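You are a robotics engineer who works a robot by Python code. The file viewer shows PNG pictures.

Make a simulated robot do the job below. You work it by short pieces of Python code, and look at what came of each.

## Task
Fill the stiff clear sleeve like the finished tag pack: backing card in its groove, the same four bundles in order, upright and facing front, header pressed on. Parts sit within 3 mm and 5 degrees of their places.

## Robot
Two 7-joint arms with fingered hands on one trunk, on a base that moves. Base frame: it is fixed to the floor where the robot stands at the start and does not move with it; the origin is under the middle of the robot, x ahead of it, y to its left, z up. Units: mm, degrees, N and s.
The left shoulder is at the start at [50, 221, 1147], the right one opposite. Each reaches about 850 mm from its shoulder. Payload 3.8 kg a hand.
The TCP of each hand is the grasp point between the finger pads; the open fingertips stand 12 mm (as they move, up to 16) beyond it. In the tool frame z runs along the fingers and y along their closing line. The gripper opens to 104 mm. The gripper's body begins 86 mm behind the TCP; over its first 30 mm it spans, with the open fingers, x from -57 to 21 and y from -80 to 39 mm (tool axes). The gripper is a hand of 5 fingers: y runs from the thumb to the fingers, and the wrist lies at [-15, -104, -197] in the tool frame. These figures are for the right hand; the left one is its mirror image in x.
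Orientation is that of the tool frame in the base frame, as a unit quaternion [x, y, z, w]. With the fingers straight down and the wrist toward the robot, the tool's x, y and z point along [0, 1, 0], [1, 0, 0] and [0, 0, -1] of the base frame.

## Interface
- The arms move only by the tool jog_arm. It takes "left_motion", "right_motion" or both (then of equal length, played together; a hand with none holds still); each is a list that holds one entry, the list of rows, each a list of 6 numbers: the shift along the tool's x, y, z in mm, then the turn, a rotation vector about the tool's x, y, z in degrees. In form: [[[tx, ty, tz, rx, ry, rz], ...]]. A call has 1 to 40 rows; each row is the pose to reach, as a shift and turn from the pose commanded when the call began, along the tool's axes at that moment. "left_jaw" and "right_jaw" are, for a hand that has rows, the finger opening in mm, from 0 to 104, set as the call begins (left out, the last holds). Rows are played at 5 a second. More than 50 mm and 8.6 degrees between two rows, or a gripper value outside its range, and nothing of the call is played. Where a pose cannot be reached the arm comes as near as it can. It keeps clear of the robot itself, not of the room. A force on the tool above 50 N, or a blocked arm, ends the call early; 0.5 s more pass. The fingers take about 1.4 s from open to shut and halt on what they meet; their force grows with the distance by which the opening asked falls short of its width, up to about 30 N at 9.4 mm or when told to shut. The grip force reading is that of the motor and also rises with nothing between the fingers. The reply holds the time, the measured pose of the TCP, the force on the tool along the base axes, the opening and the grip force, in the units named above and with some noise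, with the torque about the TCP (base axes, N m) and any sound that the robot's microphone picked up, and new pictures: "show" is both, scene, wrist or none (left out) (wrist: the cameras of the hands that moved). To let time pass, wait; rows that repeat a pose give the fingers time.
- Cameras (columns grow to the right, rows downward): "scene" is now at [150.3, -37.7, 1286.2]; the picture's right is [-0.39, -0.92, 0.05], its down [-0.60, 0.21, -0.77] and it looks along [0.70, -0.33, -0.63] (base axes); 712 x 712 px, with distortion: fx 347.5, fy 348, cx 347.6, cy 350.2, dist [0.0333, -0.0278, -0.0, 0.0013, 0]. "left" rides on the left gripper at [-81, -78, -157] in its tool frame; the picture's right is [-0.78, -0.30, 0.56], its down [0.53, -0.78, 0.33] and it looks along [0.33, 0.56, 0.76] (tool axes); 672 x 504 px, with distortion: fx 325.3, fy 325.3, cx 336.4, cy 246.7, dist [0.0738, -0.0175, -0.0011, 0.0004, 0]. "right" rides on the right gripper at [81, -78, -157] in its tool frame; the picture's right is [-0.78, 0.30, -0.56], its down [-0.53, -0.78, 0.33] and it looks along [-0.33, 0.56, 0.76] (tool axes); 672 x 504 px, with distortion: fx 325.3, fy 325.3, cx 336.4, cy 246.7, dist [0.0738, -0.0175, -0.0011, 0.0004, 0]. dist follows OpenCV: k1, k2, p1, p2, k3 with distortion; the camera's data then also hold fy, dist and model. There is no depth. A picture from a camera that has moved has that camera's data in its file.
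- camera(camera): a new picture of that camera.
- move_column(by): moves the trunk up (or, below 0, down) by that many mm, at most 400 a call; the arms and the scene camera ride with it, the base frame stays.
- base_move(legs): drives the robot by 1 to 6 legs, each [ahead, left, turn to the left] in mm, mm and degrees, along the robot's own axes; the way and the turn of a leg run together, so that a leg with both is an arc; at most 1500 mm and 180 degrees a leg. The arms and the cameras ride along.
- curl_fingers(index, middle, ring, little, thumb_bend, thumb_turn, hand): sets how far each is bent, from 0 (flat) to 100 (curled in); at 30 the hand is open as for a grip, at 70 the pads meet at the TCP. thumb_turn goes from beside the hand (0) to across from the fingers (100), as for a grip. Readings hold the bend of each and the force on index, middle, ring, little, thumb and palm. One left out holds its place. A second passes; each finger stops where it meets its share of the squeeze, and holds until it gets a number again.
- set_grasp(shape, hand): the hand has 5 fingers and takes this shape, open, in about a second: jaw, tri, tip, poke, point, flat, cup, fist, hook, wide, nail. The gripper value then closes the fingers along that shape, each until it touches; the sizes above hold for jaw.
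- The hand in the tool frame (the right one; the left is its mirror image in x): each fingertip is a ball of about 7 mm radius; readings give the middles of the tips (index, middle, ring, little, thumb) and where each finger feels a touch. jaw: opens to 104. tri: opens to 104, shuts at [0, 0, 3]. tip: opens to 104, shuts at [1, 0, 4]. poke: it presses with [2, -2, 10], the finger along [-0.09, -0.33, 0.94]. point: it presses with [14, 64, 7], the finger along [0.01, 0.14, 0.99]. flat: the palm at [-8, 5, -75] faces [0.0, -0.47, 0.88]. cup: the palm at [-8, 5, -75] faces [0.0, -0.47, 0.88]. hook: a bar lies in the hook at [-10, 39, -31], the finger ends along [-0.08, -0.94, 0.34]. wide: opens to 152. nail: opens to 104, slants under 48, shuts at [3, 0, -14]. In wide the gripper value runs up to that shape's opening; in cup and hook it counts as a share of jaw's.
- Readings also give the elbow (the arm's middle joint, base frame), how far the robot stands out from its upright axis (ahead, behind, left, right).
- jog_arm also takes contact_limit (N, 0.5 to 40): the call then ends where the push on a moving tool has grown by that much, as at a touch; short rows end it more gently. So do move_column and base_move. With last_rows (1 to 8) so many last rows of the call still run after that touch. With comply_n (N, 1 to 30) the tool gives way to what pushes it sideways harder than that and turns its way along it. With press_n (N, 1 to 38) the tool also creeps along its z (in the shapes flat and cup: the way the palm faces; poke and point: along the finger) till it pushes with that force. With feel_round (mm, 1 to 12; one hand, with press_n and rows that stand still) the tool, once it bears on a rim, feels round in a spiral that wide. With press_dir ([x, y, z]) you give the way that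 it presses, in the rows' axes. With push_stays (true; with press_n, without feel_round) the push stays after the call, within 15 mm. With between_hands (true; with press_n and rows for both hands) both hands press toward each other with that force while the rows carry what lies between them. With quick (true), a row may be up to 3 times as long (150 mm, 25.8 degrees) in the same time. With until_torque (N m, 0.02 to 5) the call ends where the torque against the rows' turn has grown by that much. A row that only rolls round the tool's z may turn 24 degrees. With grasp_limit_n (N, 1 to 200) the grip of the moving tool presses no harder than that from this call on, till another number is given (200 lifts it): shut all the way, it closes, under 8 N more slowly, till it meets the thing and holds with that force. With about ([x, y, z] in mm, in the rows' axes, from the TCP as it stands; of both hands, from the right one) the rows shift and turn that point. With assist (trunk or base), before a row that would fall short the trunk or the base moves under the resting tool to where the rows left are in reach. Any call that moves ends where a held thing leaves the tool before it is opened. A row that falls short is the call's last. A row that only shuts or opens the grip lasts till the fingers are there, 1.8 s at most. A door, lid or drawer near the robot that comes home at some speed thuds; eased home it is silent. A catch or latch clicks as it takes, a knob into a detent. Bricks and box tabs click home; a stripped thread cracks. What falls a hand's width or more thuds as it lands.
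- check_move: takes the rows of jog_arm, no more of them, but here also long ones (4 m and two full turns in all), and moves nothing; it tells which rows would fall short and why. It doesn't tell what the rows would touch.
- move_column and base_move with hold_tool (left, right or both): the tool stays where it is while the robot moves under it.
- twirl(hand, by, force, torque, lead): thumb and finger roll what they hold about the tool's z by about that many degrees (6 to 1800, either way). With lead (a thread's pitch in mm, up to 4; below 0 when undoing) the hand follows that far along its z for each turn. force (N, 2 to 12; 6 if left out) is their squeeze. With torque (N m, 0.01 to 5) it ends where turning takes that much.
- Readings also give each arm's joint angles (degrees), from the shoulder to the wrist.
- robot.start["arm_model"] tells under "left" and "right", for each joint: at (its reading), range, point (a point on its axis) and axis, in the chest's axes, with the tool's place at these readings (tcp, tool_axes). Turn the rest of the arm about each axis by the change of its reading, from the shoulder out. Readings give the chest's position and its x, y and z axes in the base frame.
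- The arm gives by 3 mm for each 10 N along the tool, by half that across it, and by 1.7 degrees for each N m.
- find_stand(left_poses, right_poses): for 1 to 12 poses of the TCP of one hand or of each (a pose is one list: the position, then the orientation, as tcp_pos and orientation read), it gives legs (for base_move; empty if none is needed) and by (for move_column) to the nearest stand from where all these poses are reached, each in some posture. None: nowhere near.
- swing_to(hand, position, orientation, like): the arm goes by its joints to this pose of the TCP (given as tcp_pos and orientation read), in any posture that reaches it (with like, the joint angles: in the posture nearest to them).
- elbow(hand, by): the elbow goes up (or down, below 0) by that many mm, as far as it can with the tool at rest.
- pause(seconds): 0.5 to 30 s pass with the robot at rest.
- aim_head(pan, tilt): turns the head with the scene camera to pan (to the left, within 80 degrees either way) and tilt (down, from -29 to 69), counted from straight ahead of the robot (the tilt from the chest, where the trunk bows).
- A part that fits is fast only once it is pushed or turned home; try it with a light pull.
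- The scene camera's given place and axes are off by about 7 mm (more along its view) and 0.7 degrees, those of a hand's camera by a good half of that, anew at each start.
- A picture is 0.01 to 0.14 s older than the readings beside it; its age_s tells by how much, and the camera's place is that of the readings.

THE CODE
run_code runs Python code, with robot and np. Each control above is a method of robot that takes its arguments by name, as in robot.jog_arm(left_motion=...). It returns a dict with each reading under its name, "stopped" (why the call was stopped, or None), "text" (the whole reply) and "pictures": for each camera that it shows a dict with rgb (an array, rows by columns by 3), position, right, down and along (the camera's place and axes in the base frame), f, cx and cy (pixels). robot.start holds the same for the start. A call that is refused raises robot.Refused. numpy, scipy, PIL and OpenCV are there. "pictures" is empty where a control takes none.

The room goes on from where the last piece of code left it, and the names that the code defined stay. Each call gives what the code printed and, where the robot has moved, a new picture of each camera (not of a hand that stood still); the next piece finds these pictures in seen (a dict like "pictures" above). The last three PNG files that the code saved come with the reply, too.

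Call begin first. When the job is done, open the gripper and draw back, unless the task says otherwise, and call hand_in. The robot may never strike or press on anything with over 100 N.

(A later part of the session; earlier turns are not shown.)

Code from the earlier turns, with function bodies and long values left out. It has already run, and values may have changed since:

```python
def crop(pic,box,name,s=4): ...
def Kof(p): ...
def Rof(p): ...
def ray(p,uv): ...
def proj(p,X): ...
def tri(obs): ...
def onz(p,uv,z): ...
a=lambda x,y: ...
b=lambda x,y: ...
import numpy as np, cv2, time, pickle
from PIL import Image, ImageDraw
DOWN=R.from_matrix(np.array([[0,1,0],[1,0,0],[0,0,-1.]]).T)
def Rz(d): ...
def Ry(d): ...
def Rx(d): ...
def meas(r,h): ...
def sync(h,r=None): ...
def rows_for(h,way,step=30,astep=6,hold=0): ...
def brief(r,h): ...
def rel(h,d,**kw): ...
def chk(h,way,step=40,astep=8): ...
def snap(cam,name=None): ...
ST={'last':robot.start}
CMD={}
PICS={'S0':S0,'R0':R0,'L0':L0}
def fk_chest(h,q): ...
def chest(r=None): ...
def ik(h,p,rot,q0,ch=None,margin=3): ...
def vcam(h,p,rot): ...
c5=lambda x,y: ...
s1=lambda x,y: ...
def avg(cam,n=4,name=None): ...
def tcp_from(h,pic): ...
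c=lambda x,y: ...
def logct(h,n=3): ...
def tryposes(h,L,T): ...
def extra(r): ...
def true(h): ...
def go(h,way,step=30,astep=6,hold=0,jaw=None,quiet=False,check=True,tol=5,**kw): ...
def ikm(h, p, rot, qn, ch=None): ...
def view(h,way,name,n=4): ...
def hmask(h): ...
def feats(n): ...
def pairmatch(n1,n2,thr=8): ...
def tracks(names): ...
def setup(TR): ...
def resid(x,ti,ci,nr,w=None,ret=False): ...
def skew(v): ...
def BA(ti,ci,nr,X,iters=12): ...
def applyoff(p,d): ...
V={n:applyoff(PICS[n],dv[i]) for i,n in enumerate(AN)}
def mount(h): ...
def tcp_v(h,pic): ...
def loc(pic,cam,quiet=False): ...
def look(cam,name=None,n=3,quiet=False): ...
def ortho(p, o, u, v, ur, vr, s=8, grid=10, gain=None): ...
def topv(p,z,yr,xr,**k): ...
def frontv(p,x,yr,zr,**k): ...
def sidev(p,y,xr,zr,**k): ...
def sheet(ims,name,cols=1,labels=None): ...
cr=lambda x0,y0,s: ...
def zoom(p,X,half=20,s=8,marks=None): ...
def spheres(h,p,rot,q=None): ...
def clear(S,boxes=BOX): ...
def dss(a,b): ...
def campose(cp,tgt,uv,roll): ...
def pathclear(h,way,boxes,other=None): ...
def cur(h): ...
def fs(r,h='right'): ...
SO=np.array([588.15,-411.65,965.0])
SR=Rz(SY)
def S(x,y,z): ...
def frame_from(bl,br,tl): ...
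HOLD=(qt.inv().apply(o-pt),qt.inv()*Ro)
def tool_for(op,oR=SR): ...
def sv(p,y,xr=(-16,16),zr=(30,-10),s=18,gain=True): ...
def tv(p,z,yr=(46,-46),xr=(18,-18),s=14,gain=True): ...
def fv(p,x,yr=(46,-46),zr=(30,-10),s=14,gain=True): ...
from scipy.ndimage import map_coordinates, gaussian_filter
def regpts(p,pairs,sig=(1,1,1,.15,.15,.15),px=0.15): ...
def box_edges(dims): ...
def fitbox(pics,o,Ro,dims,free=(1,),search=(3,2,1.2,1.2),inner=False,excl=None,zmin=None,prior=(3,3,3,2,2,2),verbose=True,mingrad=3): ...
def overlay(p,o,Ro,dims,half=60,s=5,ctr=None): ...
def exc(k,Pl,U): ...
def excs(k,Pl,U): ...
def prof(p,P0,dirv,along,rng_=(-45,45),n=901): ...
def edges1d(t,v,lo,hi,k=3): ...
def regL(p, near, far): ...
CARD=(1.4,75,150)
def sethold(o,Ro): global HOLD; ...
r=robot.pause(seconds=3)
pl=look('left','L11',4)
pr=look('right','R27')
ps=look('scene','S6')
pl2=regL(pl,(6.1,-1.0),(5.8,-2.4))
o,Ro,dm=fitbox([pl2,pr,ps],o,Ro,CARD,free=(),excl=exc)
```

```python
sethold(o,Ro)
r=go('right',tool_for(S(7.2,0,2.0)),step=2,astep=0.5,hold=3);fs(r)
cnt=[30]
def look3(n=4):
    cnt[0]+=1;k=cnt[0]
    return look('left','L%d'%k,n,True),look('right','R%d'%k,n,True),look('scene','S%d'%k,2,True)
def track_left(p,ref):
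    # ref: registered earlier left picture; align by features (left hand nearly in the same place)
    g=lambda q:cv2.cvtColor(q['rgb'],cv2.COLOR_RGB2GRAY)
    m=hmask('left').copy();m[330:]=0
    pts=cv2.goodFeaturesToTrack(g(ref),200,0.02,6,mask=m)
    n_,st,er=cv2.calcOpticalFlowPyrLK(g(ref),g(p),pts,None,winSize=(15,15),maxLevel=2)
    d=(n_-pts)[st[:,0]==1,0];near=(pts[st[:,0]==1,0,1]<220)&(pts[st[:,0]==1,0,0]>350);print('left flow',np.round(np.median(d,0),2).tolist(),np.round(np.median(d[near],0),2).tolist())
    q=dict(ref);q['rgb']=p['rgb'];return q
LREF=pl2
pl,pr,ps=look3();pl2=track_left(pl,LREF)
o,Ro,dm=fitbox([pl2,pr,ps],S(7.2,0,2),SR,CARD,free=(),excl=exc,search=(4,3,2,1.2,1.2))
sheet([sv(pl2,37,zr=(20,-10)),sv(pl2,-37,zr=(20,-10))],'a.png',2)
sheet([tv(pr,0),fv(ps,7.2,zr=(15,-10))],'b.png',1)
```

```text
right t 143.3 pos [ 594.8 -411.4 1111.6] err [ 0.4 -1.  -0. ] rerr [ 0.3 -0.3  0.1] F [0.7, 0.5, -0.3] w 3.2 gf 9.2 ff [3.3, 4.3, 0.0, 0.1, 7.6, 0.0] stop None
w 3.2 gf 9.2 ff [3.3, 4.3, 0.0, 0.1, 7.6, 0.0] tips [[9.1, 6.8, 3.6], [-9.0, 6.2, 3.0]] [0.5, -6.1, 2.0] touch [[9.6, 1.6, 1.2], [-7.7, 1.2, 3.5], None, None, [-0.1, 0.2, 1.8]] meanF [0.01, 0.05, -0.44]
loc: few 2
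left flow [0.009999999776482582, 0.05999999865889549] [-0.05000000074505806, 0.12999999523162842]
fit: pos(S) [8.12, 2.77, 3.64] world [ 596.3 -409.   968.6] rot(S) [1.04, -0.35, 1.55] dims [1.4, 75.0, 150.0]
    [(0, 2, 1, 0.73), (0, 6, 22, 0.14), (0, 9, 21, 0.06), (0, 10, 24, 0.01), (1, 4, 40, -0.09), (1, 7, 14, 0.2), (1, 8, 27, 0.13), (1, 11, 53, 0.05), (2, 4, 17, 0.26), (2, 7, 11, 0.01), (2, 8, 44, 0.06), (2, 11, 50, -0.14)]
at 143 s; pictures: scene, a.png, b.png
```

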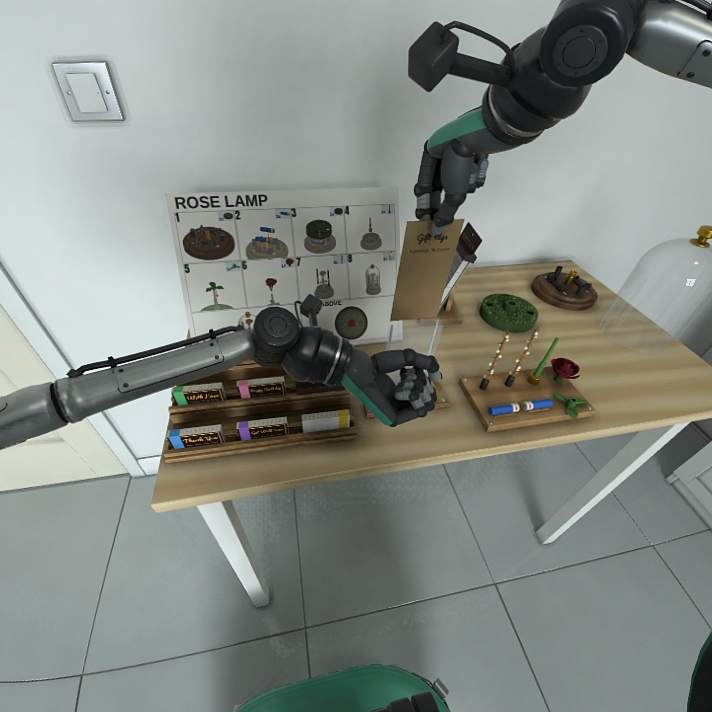

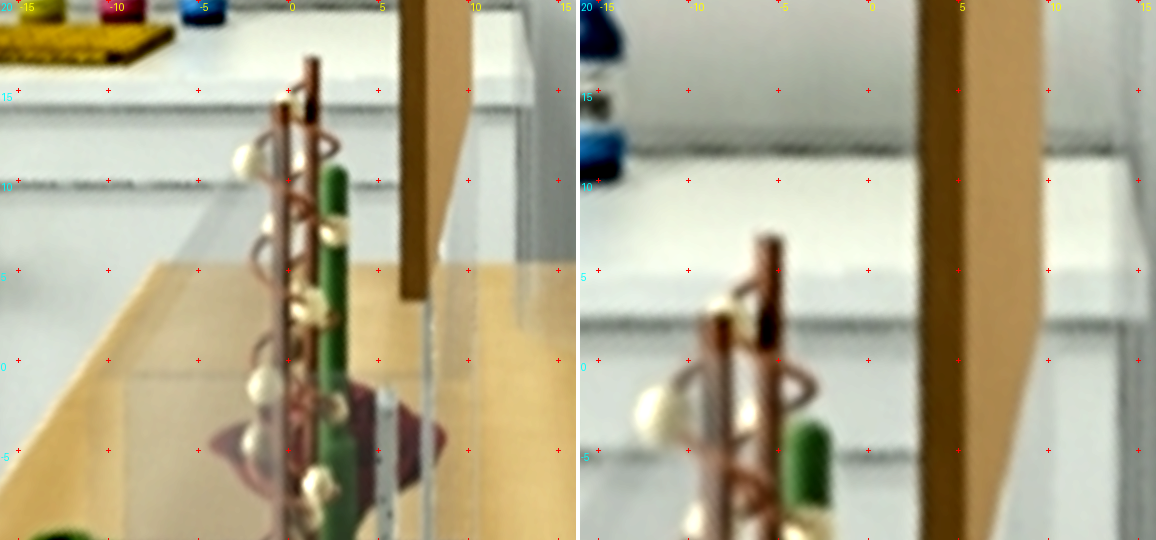

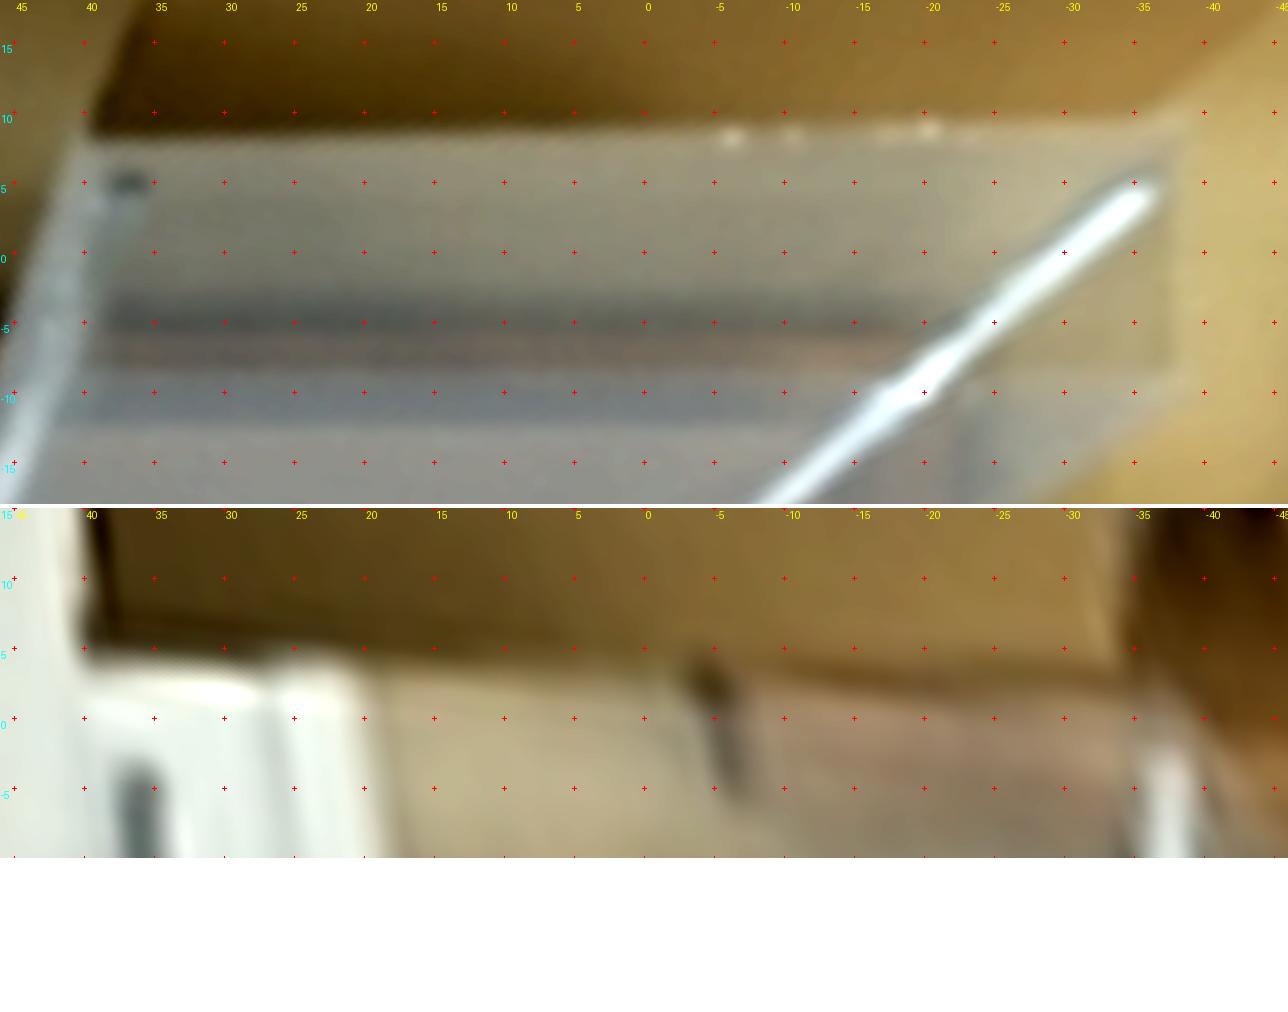

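```python
def cardshift(ref,p):
    g=lambda q:cv2.cvtColor(q['rgb'],cv2.COLOR_RGB2GRAY)
    pts=np.float32([[[296,298]],[[304,304]],[[273,299]],[[287,307]],[[302,317]]])
    n_,st,er=cv2.calcOpticalFlowPyrLK(g(ref),g(p),pts,None,winSize=(11,11),maxLevel=1);return np.round((n_-pts)[:,0].astype(float),2).tolist()
r=rel('right',[0,0,10],step=4,hold=1,quiet=True);fs(r);ref=avg('right',4)
r=go('right',(CMD['right'][0],None),hold=8,jaw=0,check=False,grasp_limit_n=200,quiet=True);fs(r);print(cardshift(ref,avg('right',4)))
r=robot.pause(seconds=1.5);fs(r);ref=avg('right',4)
for d in([0,0,3],[0,0,-3],[1,1,0],[-1,-1,0]):
    r=rel('right',d,step=2,hold=2,quiet=True);fs(r);print(cardshift(ref,avg('right',4)))
```

```text
w 1.8 gf 10.2 ff [3.4, 4.4, 0.1, 0.0, 7.8, 0.1] tips [[9.1, 6.8, 3.6], [-9.0, 6.2, 3.0]] [0.5, -6.1, 2.0] touch [[8.9, 2.0, 1.4], [-7.7, 1.1, 2.9], None, None, [0.5, 0.2, 3.1]] meanF None
w 0.5 gf 29.4 ff [15.7, 11.8, 0.1, 0.0, 27.5, 0.0] tips [[7.0, 7.1, 2.9], [-10.5, 4.0, 2.6]] [0.9, -4.2, 2.7] touch [[8.0, 2.6, 2.8], [-8.8, -0.8, 2.0], None, None, [0.3, 0.6, 2.2]] meanF [-0.26, 0.05, 0.1]
[[0.05, -1.44], [-0.14, -0.61], [0.53, -0.41], [0.93, 1.43], [-0.25, 2.35]]
w 0.2 gf 29.9 ff [15.0, 13.3, 0.0, 0.0, 28.4, 0.0] tips [[7.2, 5.5, 3.0], [-9.2, 4.7, 2.5]] [0.9, -4.2, 2.7] touch [[8.4, 3.6, 3.3], [-8.4, 0.6, 2.4], None, None, [0.2, -0.3, 2.6]] meanF [-0.17, -0.12, -0.01]
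w 0.1 gf 29.6 ff [14.7, 13.6, 0.0, 0.0, 28.3, 0.0] tips [[7.2, 5.5, 3.0], [-8.1, 5.0, 3.2]] [0.9, -4.2, 2.7] touch [[8.3, 2.9, 2.6], [-7.8, 0.0, 2.3], None, None, [0.1, -0.6, 2.0]] meanF [0.1, 0.2, -0.14]
[[0.12, 0.28], [0.13, 0.22], [0.1, 0.49], [-4.66, -3.14], [-0.2, 0.12]]
w 0.1 gf 30.2 ff [14.7, 13.5, 0.1, 0.1, 28.1, 0.0] tips [[7.2, 5.5, 3.0], [-8.1, 5.0, 3.2]] [0.9, -4.2, 2.7] touch [[7.9, 3.5, 3.2], [-8.5, -0.6, 1.5], None, None, [-0.5, -0.2, 1.8]] meanF [-0.58, -0.16, 0.04]
[[0.04, 0.34], [0.02, 0.26], [-0.05, 0.49], [-0.52, -0.05], [-0.04, 0.13]]
w 0.2 gf 30.2 ff [14.7, 13.8, 0.0, 0.0, 28.5, 0.1] tips [[7.2, 5.5, 3.0], [-8.1, 5.0, 3.2]] [0.9, -4.2, 2.7] touch [[8.8, 3.0, 3.4], [-7.6, -0.2, 2.3], None, None, [0.3, 0.6, 1.9]] meanF [-0.18, 0.07, 0.16]
[[0.02, 0.37], [0.02, 0.26], [-0.07, 0.47], [-0.49, -0.06], [-0.04, 0.13]]
w 0.2 gf 30.0 ff [14.6, 13.9, 0.0, 0.0, 28.5, 0.1] tips [[7.2, 5.5, 3.0], [-8.1, 5.0, 3.2]] [0.1, -3.9, 2.5] touch [[8.0, 2.2, 3.2], [-8.7, 0.4, 1.6], None, None, [-0.2, -0.4, 2.3]] meanF [-0.26, 0.26, -0.1]
[[0.15, 0.67], [0.2, 0.52], [-0.02, 0.85], [-0.67, 0.2], [0.13, 0.32]]
at 151 s; pictures: scene, right
```

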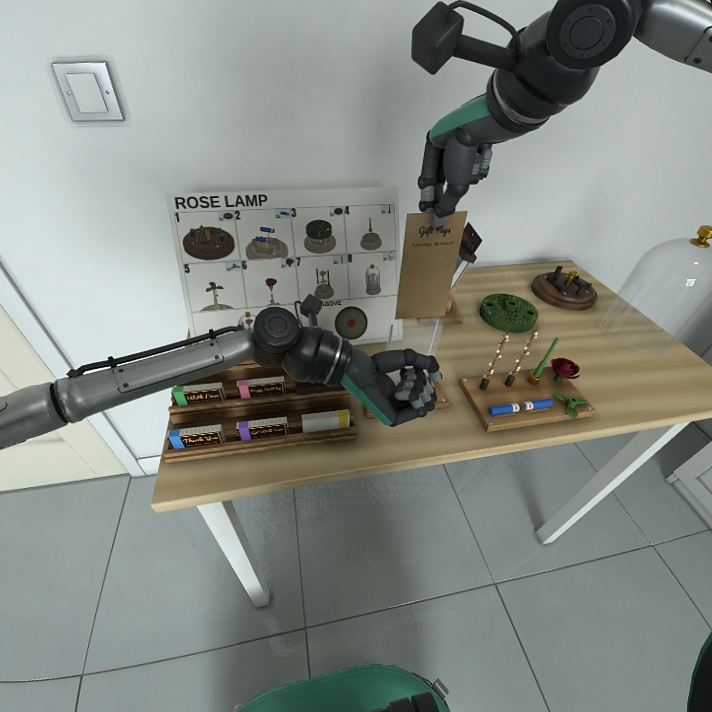

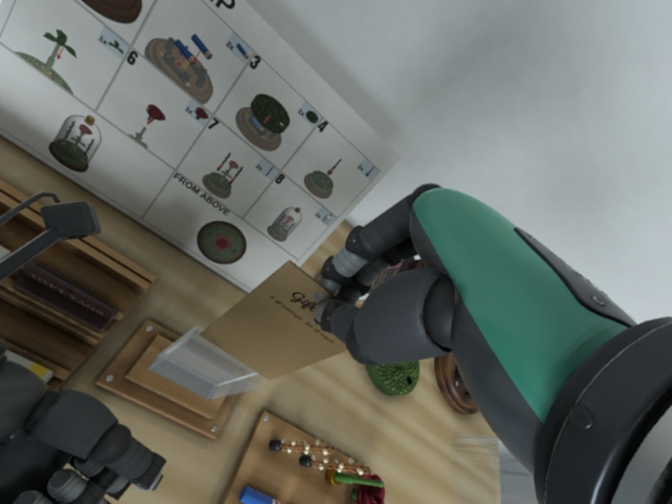

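```python
for i in range(3):
    r=robot.pause(seconds=2);ST['last']=r;print(cardshift(ref,avg('right',4)))
fs(r)
pl,pr,ps=look3();pl2=track_left(pl,LREF)
# start values from corner picks
sheet([Image.fromarray(pr['rgb']).crop((190,240,370,390)).resize((900,750),Image.BICUBIC),Image.fromarray(ps['rgb']).crop((380,190,500,340)).resize((600,750),Image.BICUBIC)],'a.png',2)
sheet([sv(pl2,37,zr=(30,-5)),sv(pl2,-37,zr=(30,-5))],'b.png',2)
```

```text
[[0.04, 0.99], [0.07, 0.8], [-0.27, 1.32], [0.01, 0.84], [0.19, 0.54]]
[[0.12, 0.93], [0.2, 0.74], [-0.03, 1.31], [-4.03, -2.08], [0.04, 0.51]]
[[0.19, 1.37], [0.27, 1.08], [0.01, 1.65], [-0.74, 0.58], [0.24, 0.61]]
w 0.2 gf 30.1 ff [13.8, 13.8, 0.0, 0.2, 27.6, 0.0] tips [[7.2, 5.5, 3.0], [-8.1, 5.0, 3.2]] [0.3, -4.7, 1.7] touch [[7.8, 2.6, 2.4], [-8.1, -0.1, 1.6], None, None, [-1.0, 0.5, 2.3]] meanF [0.0, -0.09, -0.02]
loc: few 3
left flow [-0.009999999776482582, -0.009999999776482582] [0.0, -0.029999999329447746]
at 157 s; pictures: scene, a.png, b.png
```

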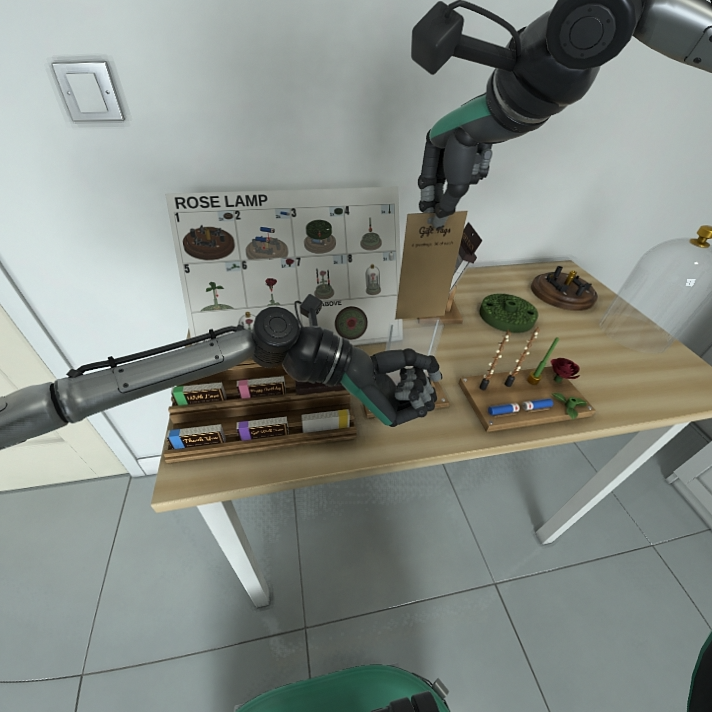

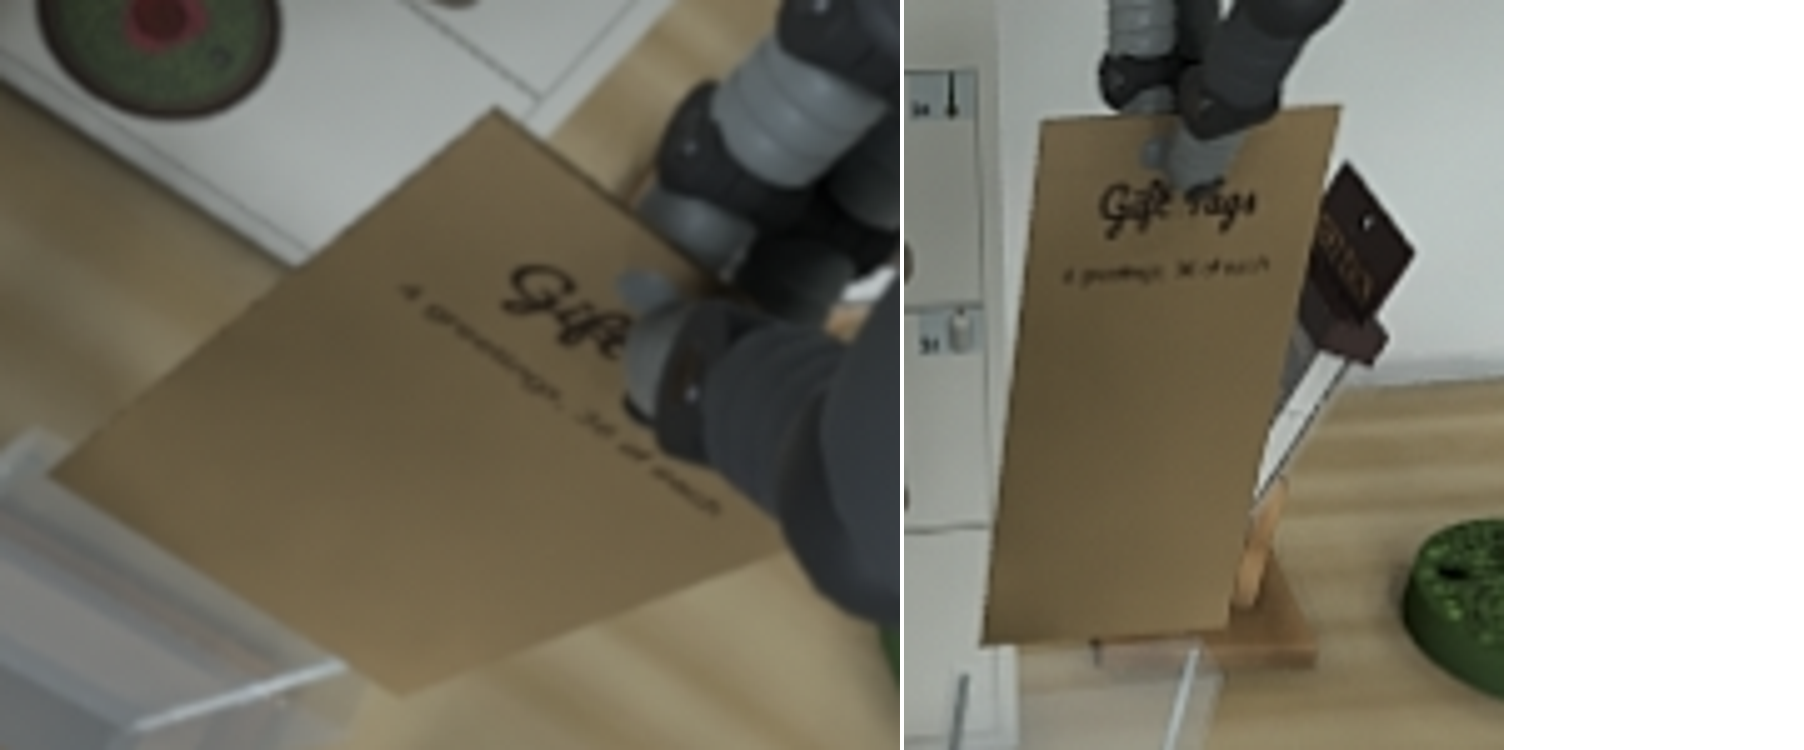

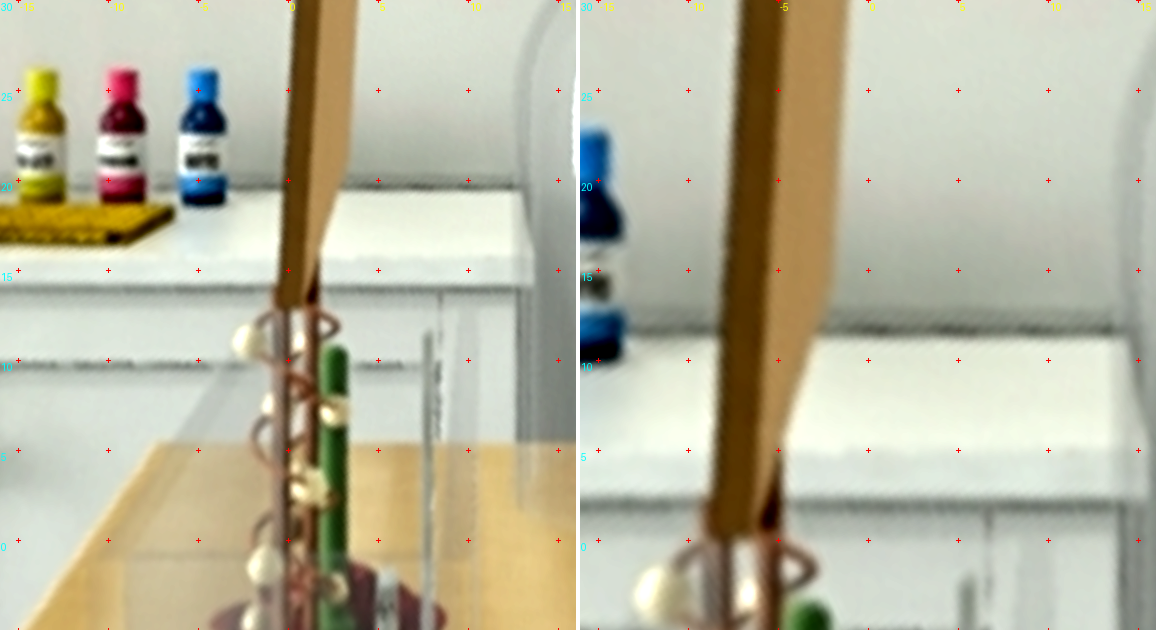

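```python
def nearx(p,z=25):
    t=np.linspace(-15,20,351);acc=0
    for zz in(z-2,z-1,z,z+1,z+2):
        uv=proj(p,np.array([S(x,37,zz) for x in t]));acc=acc+map_coordinates(p['rgb'][...,2].astype(float),[uv[:,1],uv[:,0]],order=1)/5
    i=np.where(acc<(acc[:20].mean()+acc.min())/2)[0];return round(float(t[i[0]]),2),round(float(t[i[-1]]),2)
def Lq(n=1):
    q=dict(LREF);q['rgb']=avg('left',n)['rgb'];return q
for i in range(10):
    r=robot.pause(seconds=1.0);ST['last']=r;print(r['time_s'],nearx(Lq()),r['right_finger forces'])
```

```text
157.8 (-13.7, 1.5) [13.7, 13.8, 0.0, 0.1, 27.7, 0.0]
158.8 (-13.7, 1.5) [13.8, 13.8, 0.0, 0.0, 27.6, 0.0]
159.8 (-13.7, 1.5) [13.8, 13.9, 0.1, 0.1, 27.6, 0.1]
160.8 (-13.7, 1.5) [13.9, 13.8, 0.0, 0.1, 27.4, 0.0]
161.8 (-13.7, 1.5) [13.8, 13.7, 0.0, 0.1, 27.6, 0.0]
162.8 (-13.7, 1.5) [13.8, 13.9, 0.0, 0.0, 27.6, 0.0]
163.8 (-13.7, 1.5) [13.8, 13.9, 0.1, 0.0, 27.6, 0.0]
164.8 (-13.7, 1.5) [13.8, 13.7, 0.0, 0.1, 27.6, 0.1]
165.8 (-13.7, 1.5) [13.7, 13.8, 0.0, 0.1, 27.7, 0.0]
166.8 (-13.7, 1.5) [13.9, 13.8, 0.1, 0.1, 27.5, 0.1]
at 167 s; pictures: scene
```

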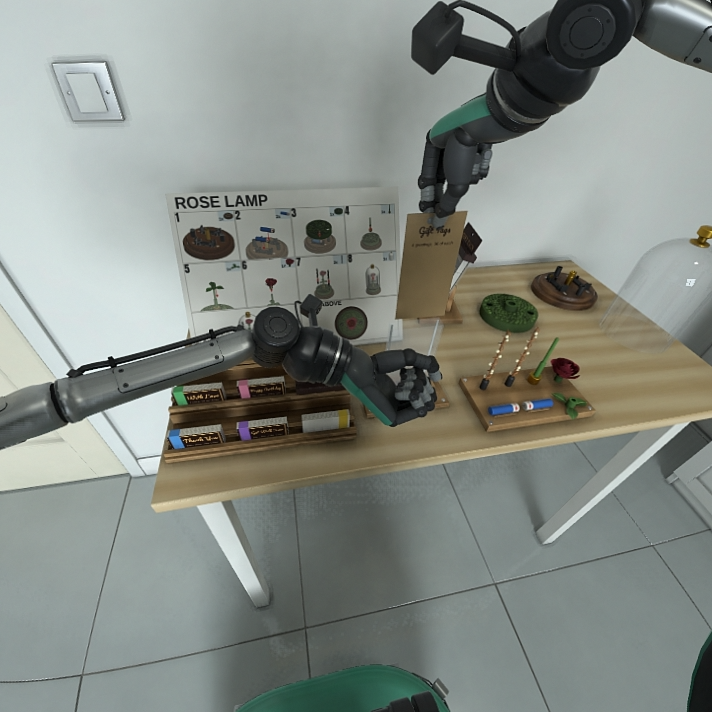

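```python
def measure(dims,o0,R0_,excl,n=4,free=(),search=(4,3,2,1.2,1.2),inner=False):
    global pl2,pr,ps
    pl,pr,ps=look3(n);pl2=track_left(pl,LREF)
    return fitbox([pl2,pr,ps],o0,R0_,dims,free=free,excl=excl,search=search,inner=inner)
o,Ro,dm=measure(CARD,S(-1,-1,13),Rz(-2)*Ry(2.7)*SR,exc)
sethold(o,Ro)
r=go('right',tool_for(S(7.2,0,3.0)),step=4,astep=1,hold=3);fs(r)
r=robot.pause(seconds=1.0);ST['last']=r
o,Ro,dm=measure(CARD,S(7.2,0,3),SR,exc)
sheet([sv(pl2,37,zr=(20,-10)),sv(pl2,-37,zr=(20,-10))],'a.png',2)
sheet([tv(pr,0),fv(ps,7.2,zr=(15,-10))],'b.png',1)
```

```text
loc: few 3
left flow [0.019999999552965164, 0.019999999552965164] [-0.019999999552965164, 0.029999999329447746]
fit: pos(S) [-1.47, -1.92, 13.13] world [ 586.6 -413.6  978.1] rot(S) [-0.81, 3.4, -2.11] dims [1.4, 75.0, 150.0]
    [(0, 2, 1, 0.51), (0, 6, 15, 0.24), (0, 9, 21, 0.0), (0, 10, 26, -0.03), (1, 4, 41, -0.09), (1, 7, 14, 0.08), (1, 8, 28, 0.08), (1, 11, 56, 0.03), (2, 4, 17, 0.02), (2, 7, 13, -0.1), (2, 8, 51, 0.03), (2, 11, 52, -0.13)]
right t 168.5 pos [ 593.6 -411.1 1111.9] err [-0.8 -0.8  0.2] rerr [-0.1  0.2  0.2] F [0.9, -0.9, -0.7] w 0.2 gf 29.9 ff [13.6, 13.8, 0.0, 0.1, 27.6, 0.1] stop None
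w 0.2 gf 29.9 ff [13.6, 13.8, 0.0, 0.1, 27.6, 0.1] tips [[7.2, 5.5, 3.0], [-8.1, 5.0, 3.2]] [0.3, -4.7, 1.7] touch [[7.7, 2.1, 2.7], [-8.3, 0.5, 2.1], None, None, [-0.4, -0.4, 2.1]] meanF [-0.08, -0.14, -0.14]
loc: few 2
left flow [0.029999999329447746, 0.07000000029802322] [-0.03999999910593033, 0.10000000149011612]
fit: pos(S) [6.03, -0.87, 2.04] world [ 594.2 -412.6  967. ] rot(S) [-0.19, 0.52, -0.92] dims [1.4, 75.0, 150.0]
    [(0, 6, 11, -0.36), (0, 9, 22, 0.03), (0, 10, 27, -0.07), (1, 4, 41, 0.09), (1, 7, 16, 0.05), (1, 8, 28, 0.4), (1, 11, 57, -0.05), (2, 4, 22, -0.23), (2, 7, 7, -0.68), (2, 8, 44, 0.34), (2, 11, 50, -0.12)]
at 170 s; pictures: scene, right, a.png, b.png
```

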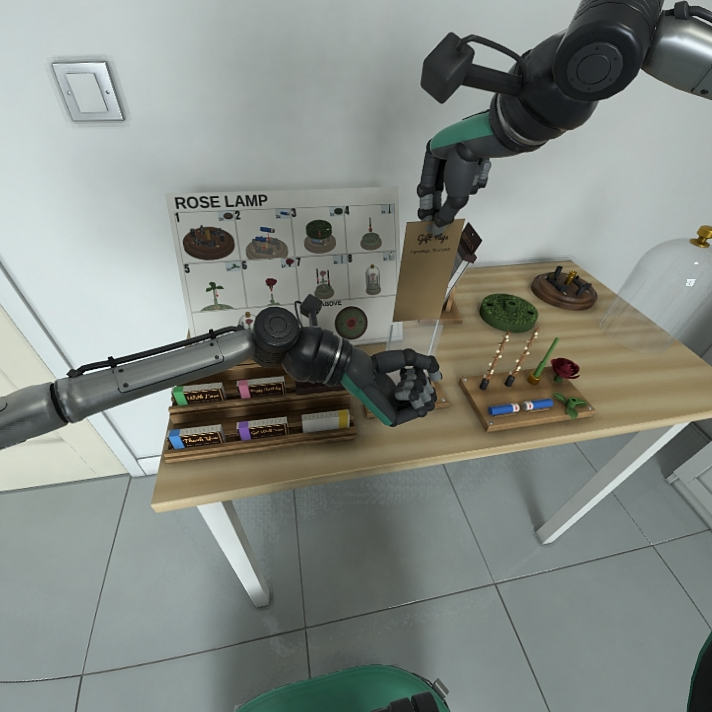

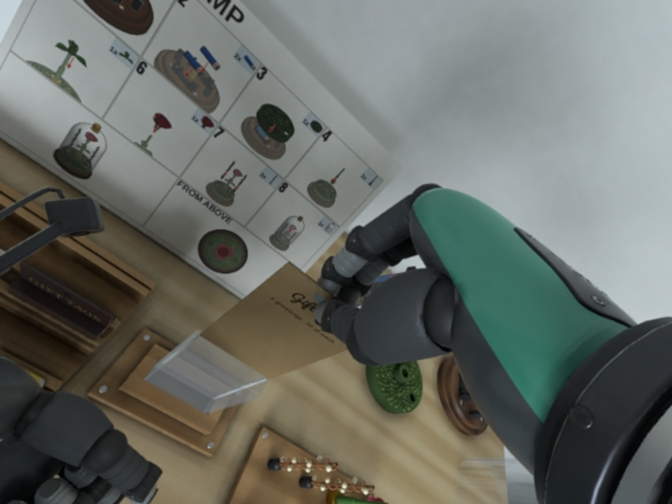

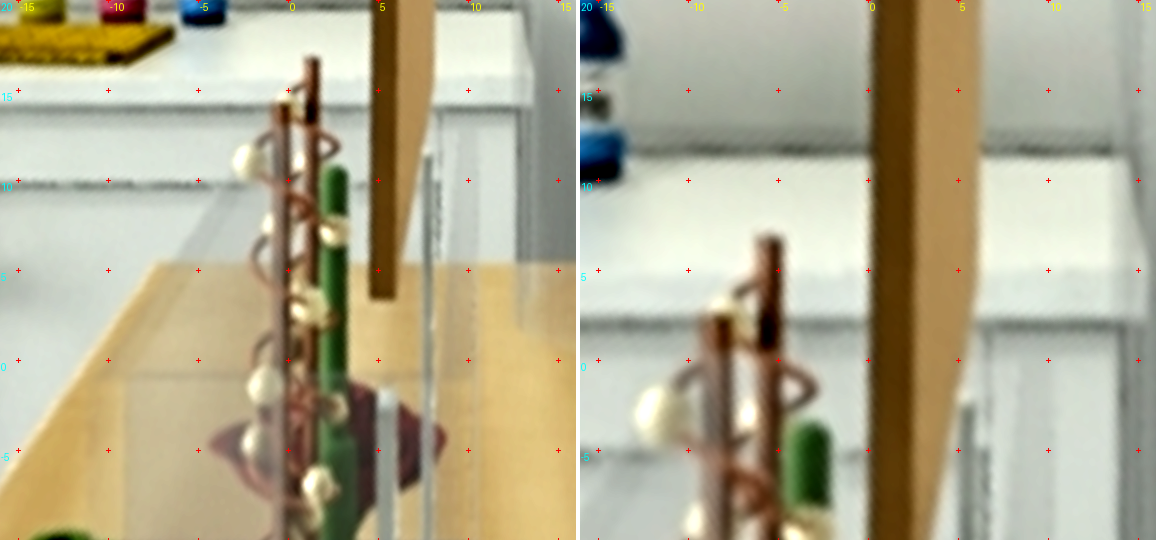

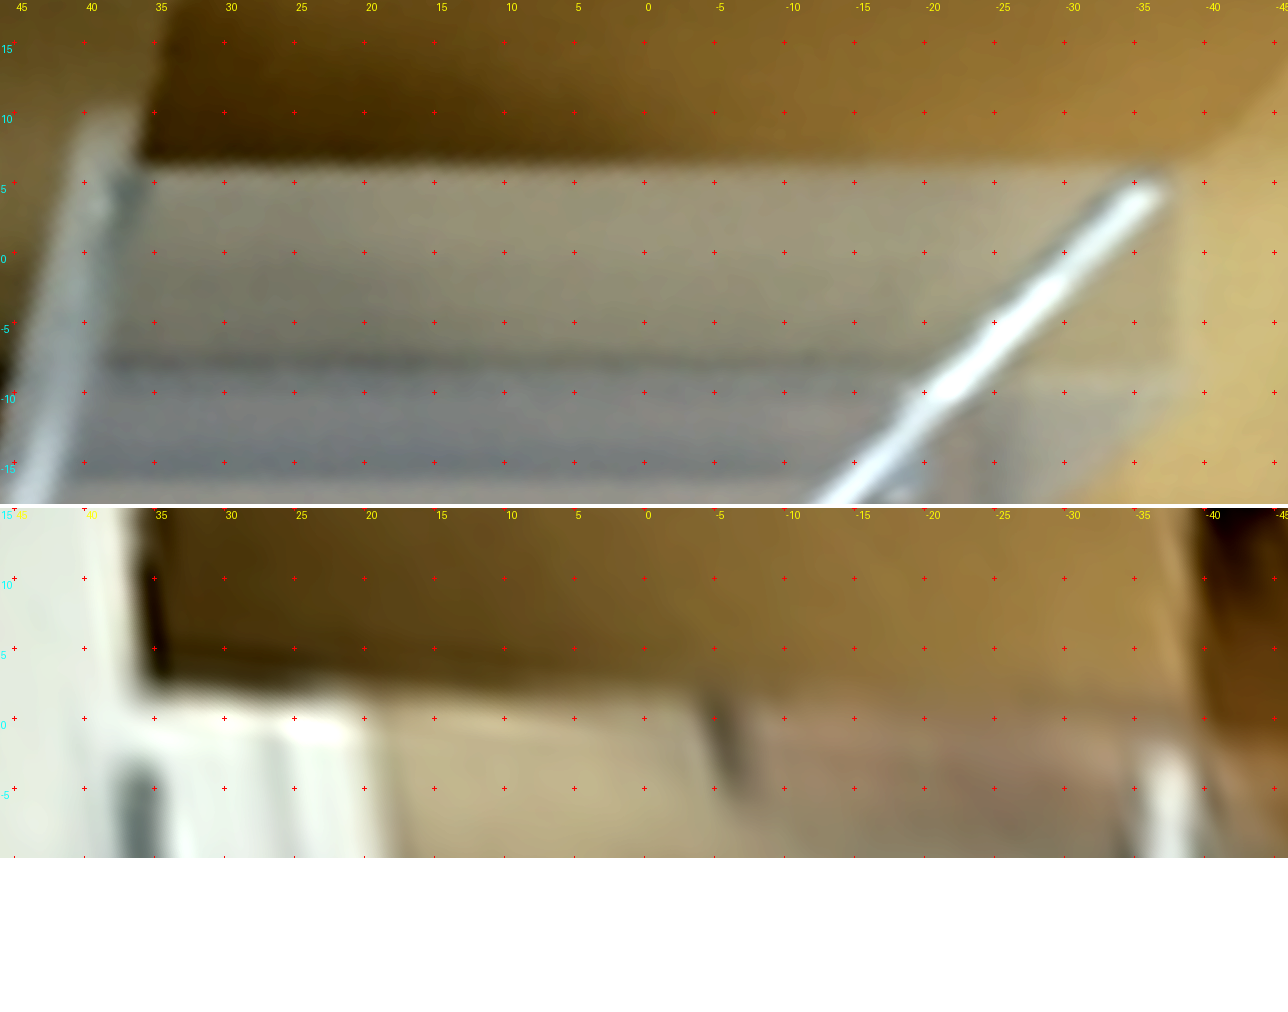

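```python
o,Ro,dm=fitbox([pl2,pr,ps],S(5.4,-1,3.3),Rz(0.15)*SR,CARD,free=(),excl=exc,search=(1.5,1.2,1.2))
sethold(o,Ro)
r=go('right',tool_for(S(7.2,0,2.0),Ro),step=1,astep=1,hold=3);fs(r)
r=robot.pause(seconds=0.5);ST['last']=r
o,Ro,dm=measure(CARD,S(7.2,0,2),Ro,exc,search=(2,1.5,1.2,1.2))
sheet([sv(pl2,37,zr=(20,-10)),sv(pl2,-37,zr=(20,-10))],'a.png',2)
sheet([tv(pr,0),fv(ps,7.2,zr=(15,-10))],'b.png',1)
```

```text
fit: pos(S) [5.33, -0.53, 3.7] world [ 593.5 -412.3  968.7] rot(S) [-0.23, 0.5, 0.19] dims [1.4, 75.0, 150.0]
    [(0, 2, 1, 0.81), (0, 6, 22, 0.23), (0, 9, 23, 0.01), (0, 10, 26, -0.0), (1, 4, 39, -0.13), (1, 7, 16, 0.06), (1, 8, 28, 0.09), (1, 11, 57, -0.05), (2, 4, 20, 0.17), (2, 7, 13, 0.07), (2, 8, 45, 0.12), (2, 11, 50, 0.0)]
right t 170.8 pos [ 597.  -410.9 1111. ] err [ 0.7 -1.1  1. ] rerr [-0.1  0.2  0.2] F [0.0, 0.7, 0.3] w 0.0 gf 30.0 ff [13.4, 12.1, 0.0, 0.1, 25.5, 0.1] stop None
w 0.0 gf 30.0 ff [13.4, 12.1, 0.0, 0.1, 25.5, 0.1] tips [[7.2, 5.5, 3.0], [-8.5, 4.4, 3.6]] [0.3, -4.7, 1.7] touch [[7.5, 2.8, 3.1], [-8.2, 1.0, 2.9], None, None, [-0.1, 0.3, 2.8]] meanF [0.12, 0.04, -0.68]
loc: few 3
left flow [0.009999999776482582, 0.07000000029802322] [-0.07000000029802322, 0.10000000149011612]
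fit: pos(S) [8.52, 3.07, 1.68] world [ 596.7 -408.7  966.7] rot(S) [0.9, 0.23, 1.67] dims [1.4, 75.0, 150.0]
    [(0, 2, 1, 0.05), (0, 6, 22, 0.17), (0, 9, 21, 0.06), (0, 10, 24, 0.04), (1, 4, 41, -0.05), (1, 7, 16, 0.34), (1, 8, 28, 0.01), (1, 11, 58, 0.0), (2, 4, 21, 0.13), (2, 7, 11, -0.08), (2, 8, 43, 0.13), (2, 11, 50, -0.09)]
at 171 s; pictures: scene, a.png, b.png
```

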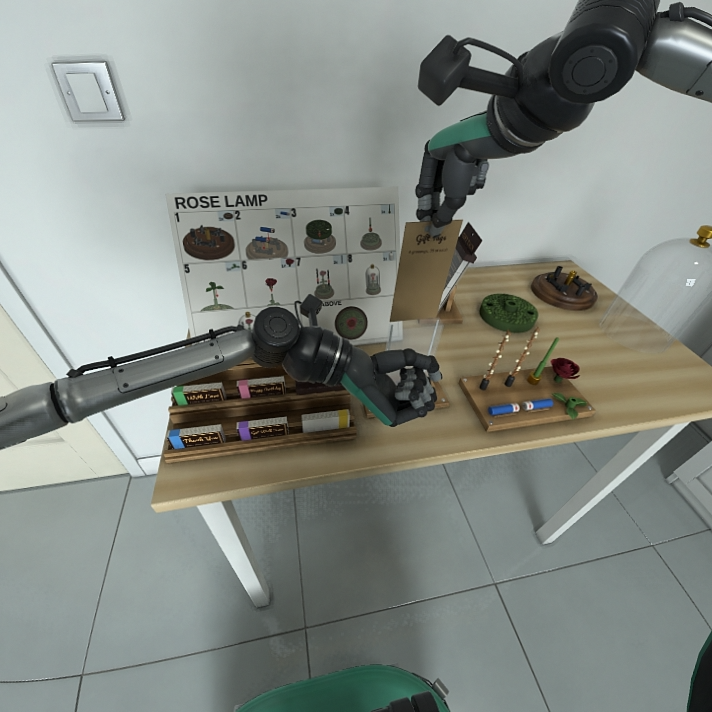

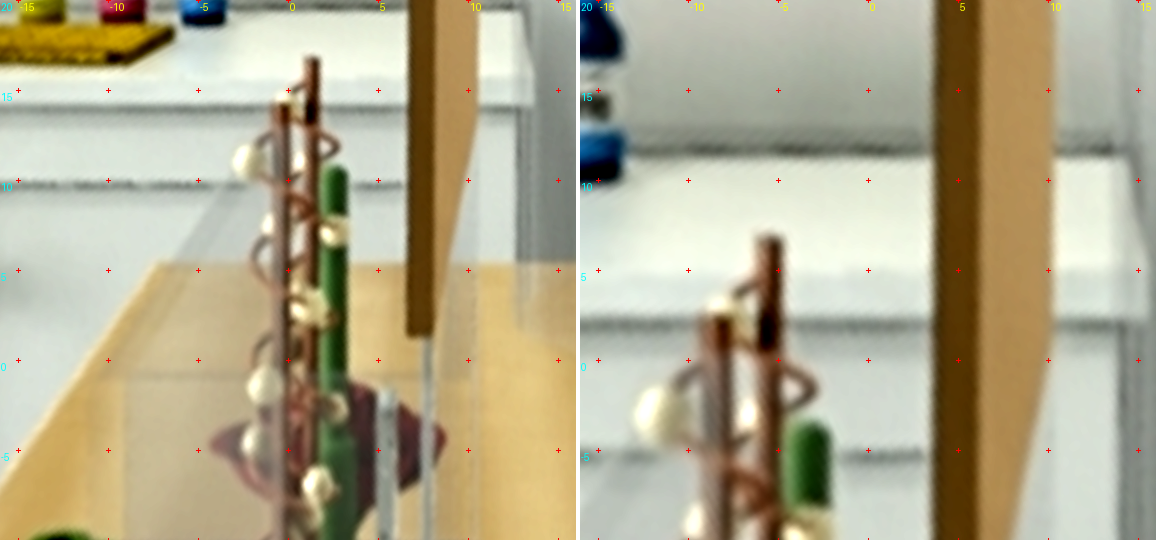

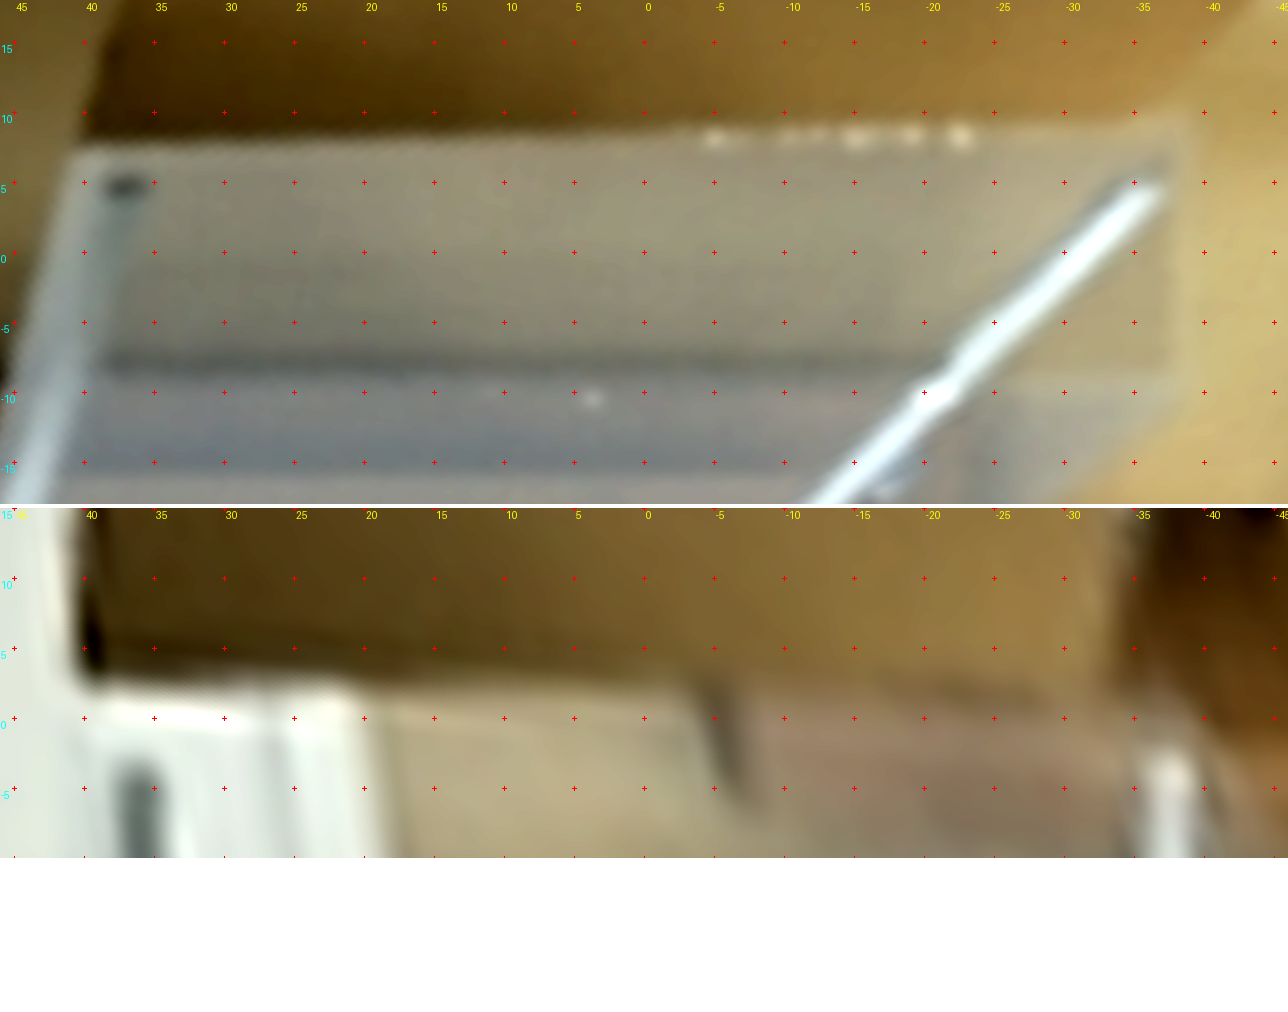

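```python
def corner_pose(c,theta,psi=0,pitch=0,w=75):
    Rr=SR*Rz(psi)*Rx(-theta)*Ry(pitch);return S(*c)-Rr.apply([0,w/2,0]),Rr
def corners(o,Ro,w=75): print('   C1',np.round(SR.inv().apply(o+Ro.apply([0,w/2,0])-SO),2).tolist(),'C2',np.round(SR.inv().apply(o+Ro.apply([0,-w/2,0])-SO),2).tolist())
sethold(o,Ro)
r=rel('right',[0,0,5],step=3,quiet=True)
tg=corner_pose((1.5,28,4),8,1)
r=go('right',tool_for(*tg),step=5,astep=1.5,hold=2);fs(r)
r=robot.pause(seconds=0.5);ST['last']=r
o,Ro,dm=measure(CARD,*tg,exc);corners(o,Ro)
def show3(z=0,x=7.2):
    sheet([sv(pl2,37,zr=(20,-15)),sv(pl2,-37,zr=(20,-15))],'a.png',2)
    sheet([tv(pr,z,yr=(50,-50)),fv(ps,x,zr=(20,-16),yr=(50,-50))],'b.png',1)
show3()
```

```text
right t 173.7 pos [ 587.9 -400.7 1116.2] err [-1.2 -1.   0.2] rerr [-0.1  0.   0.4] F [0.0, 0.2, 0.3] w 0.0 gf 29.5 ff [13.2, 12.6, 0.2, 0.0, 25.9, 0.0] stop None
w 0.0 gf 29.5 ff [13.2, 12.6, 0.2, 0.0, 25.9, 0.0] tips [[7.2, 5.5, 3.0], [-8.9, 4.9, 3.0]] [0.3, -4.7, 1.7] touch [[7.9, 1.6, 2.9], [-8.5, 0.3, 3.6], None, None, [0.1, -0.7, 3.8]] meanF [-0.08, -0.27, -0.52]
loc: few 4
left flow [0.029999999329447746, -0.0] [-0.0, 0.0]
fit: pos(S) [2.59, -10.17, 9.13] world [ 590.6 -421.9  974.1] rot(S) [-8.35, -0.37, 0.95] dims [1.4, 75.0, 150.0]
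    [(0, 2, 1, 0.65), (0, 6, 32, 0.06), (0, 9, 25, 0.02), (0, 10, 25, 0.01), (1, 4, 38, 0.05), (1, 7, 15, 0.34), (1, 8, 25, -0.08), (1, 11, 57, -0.02), (2, 4, 21, -0.01), (2, 7, 14, -0.07), (2, 8, 45, 0.18), (2, 11, 48, 0.09)]
   C1 [1.98, 26.93, 3.68] C2 [3.19, -47.27, 14.58]
at 174 s; pictures: scene, right, a.png, b.png
```

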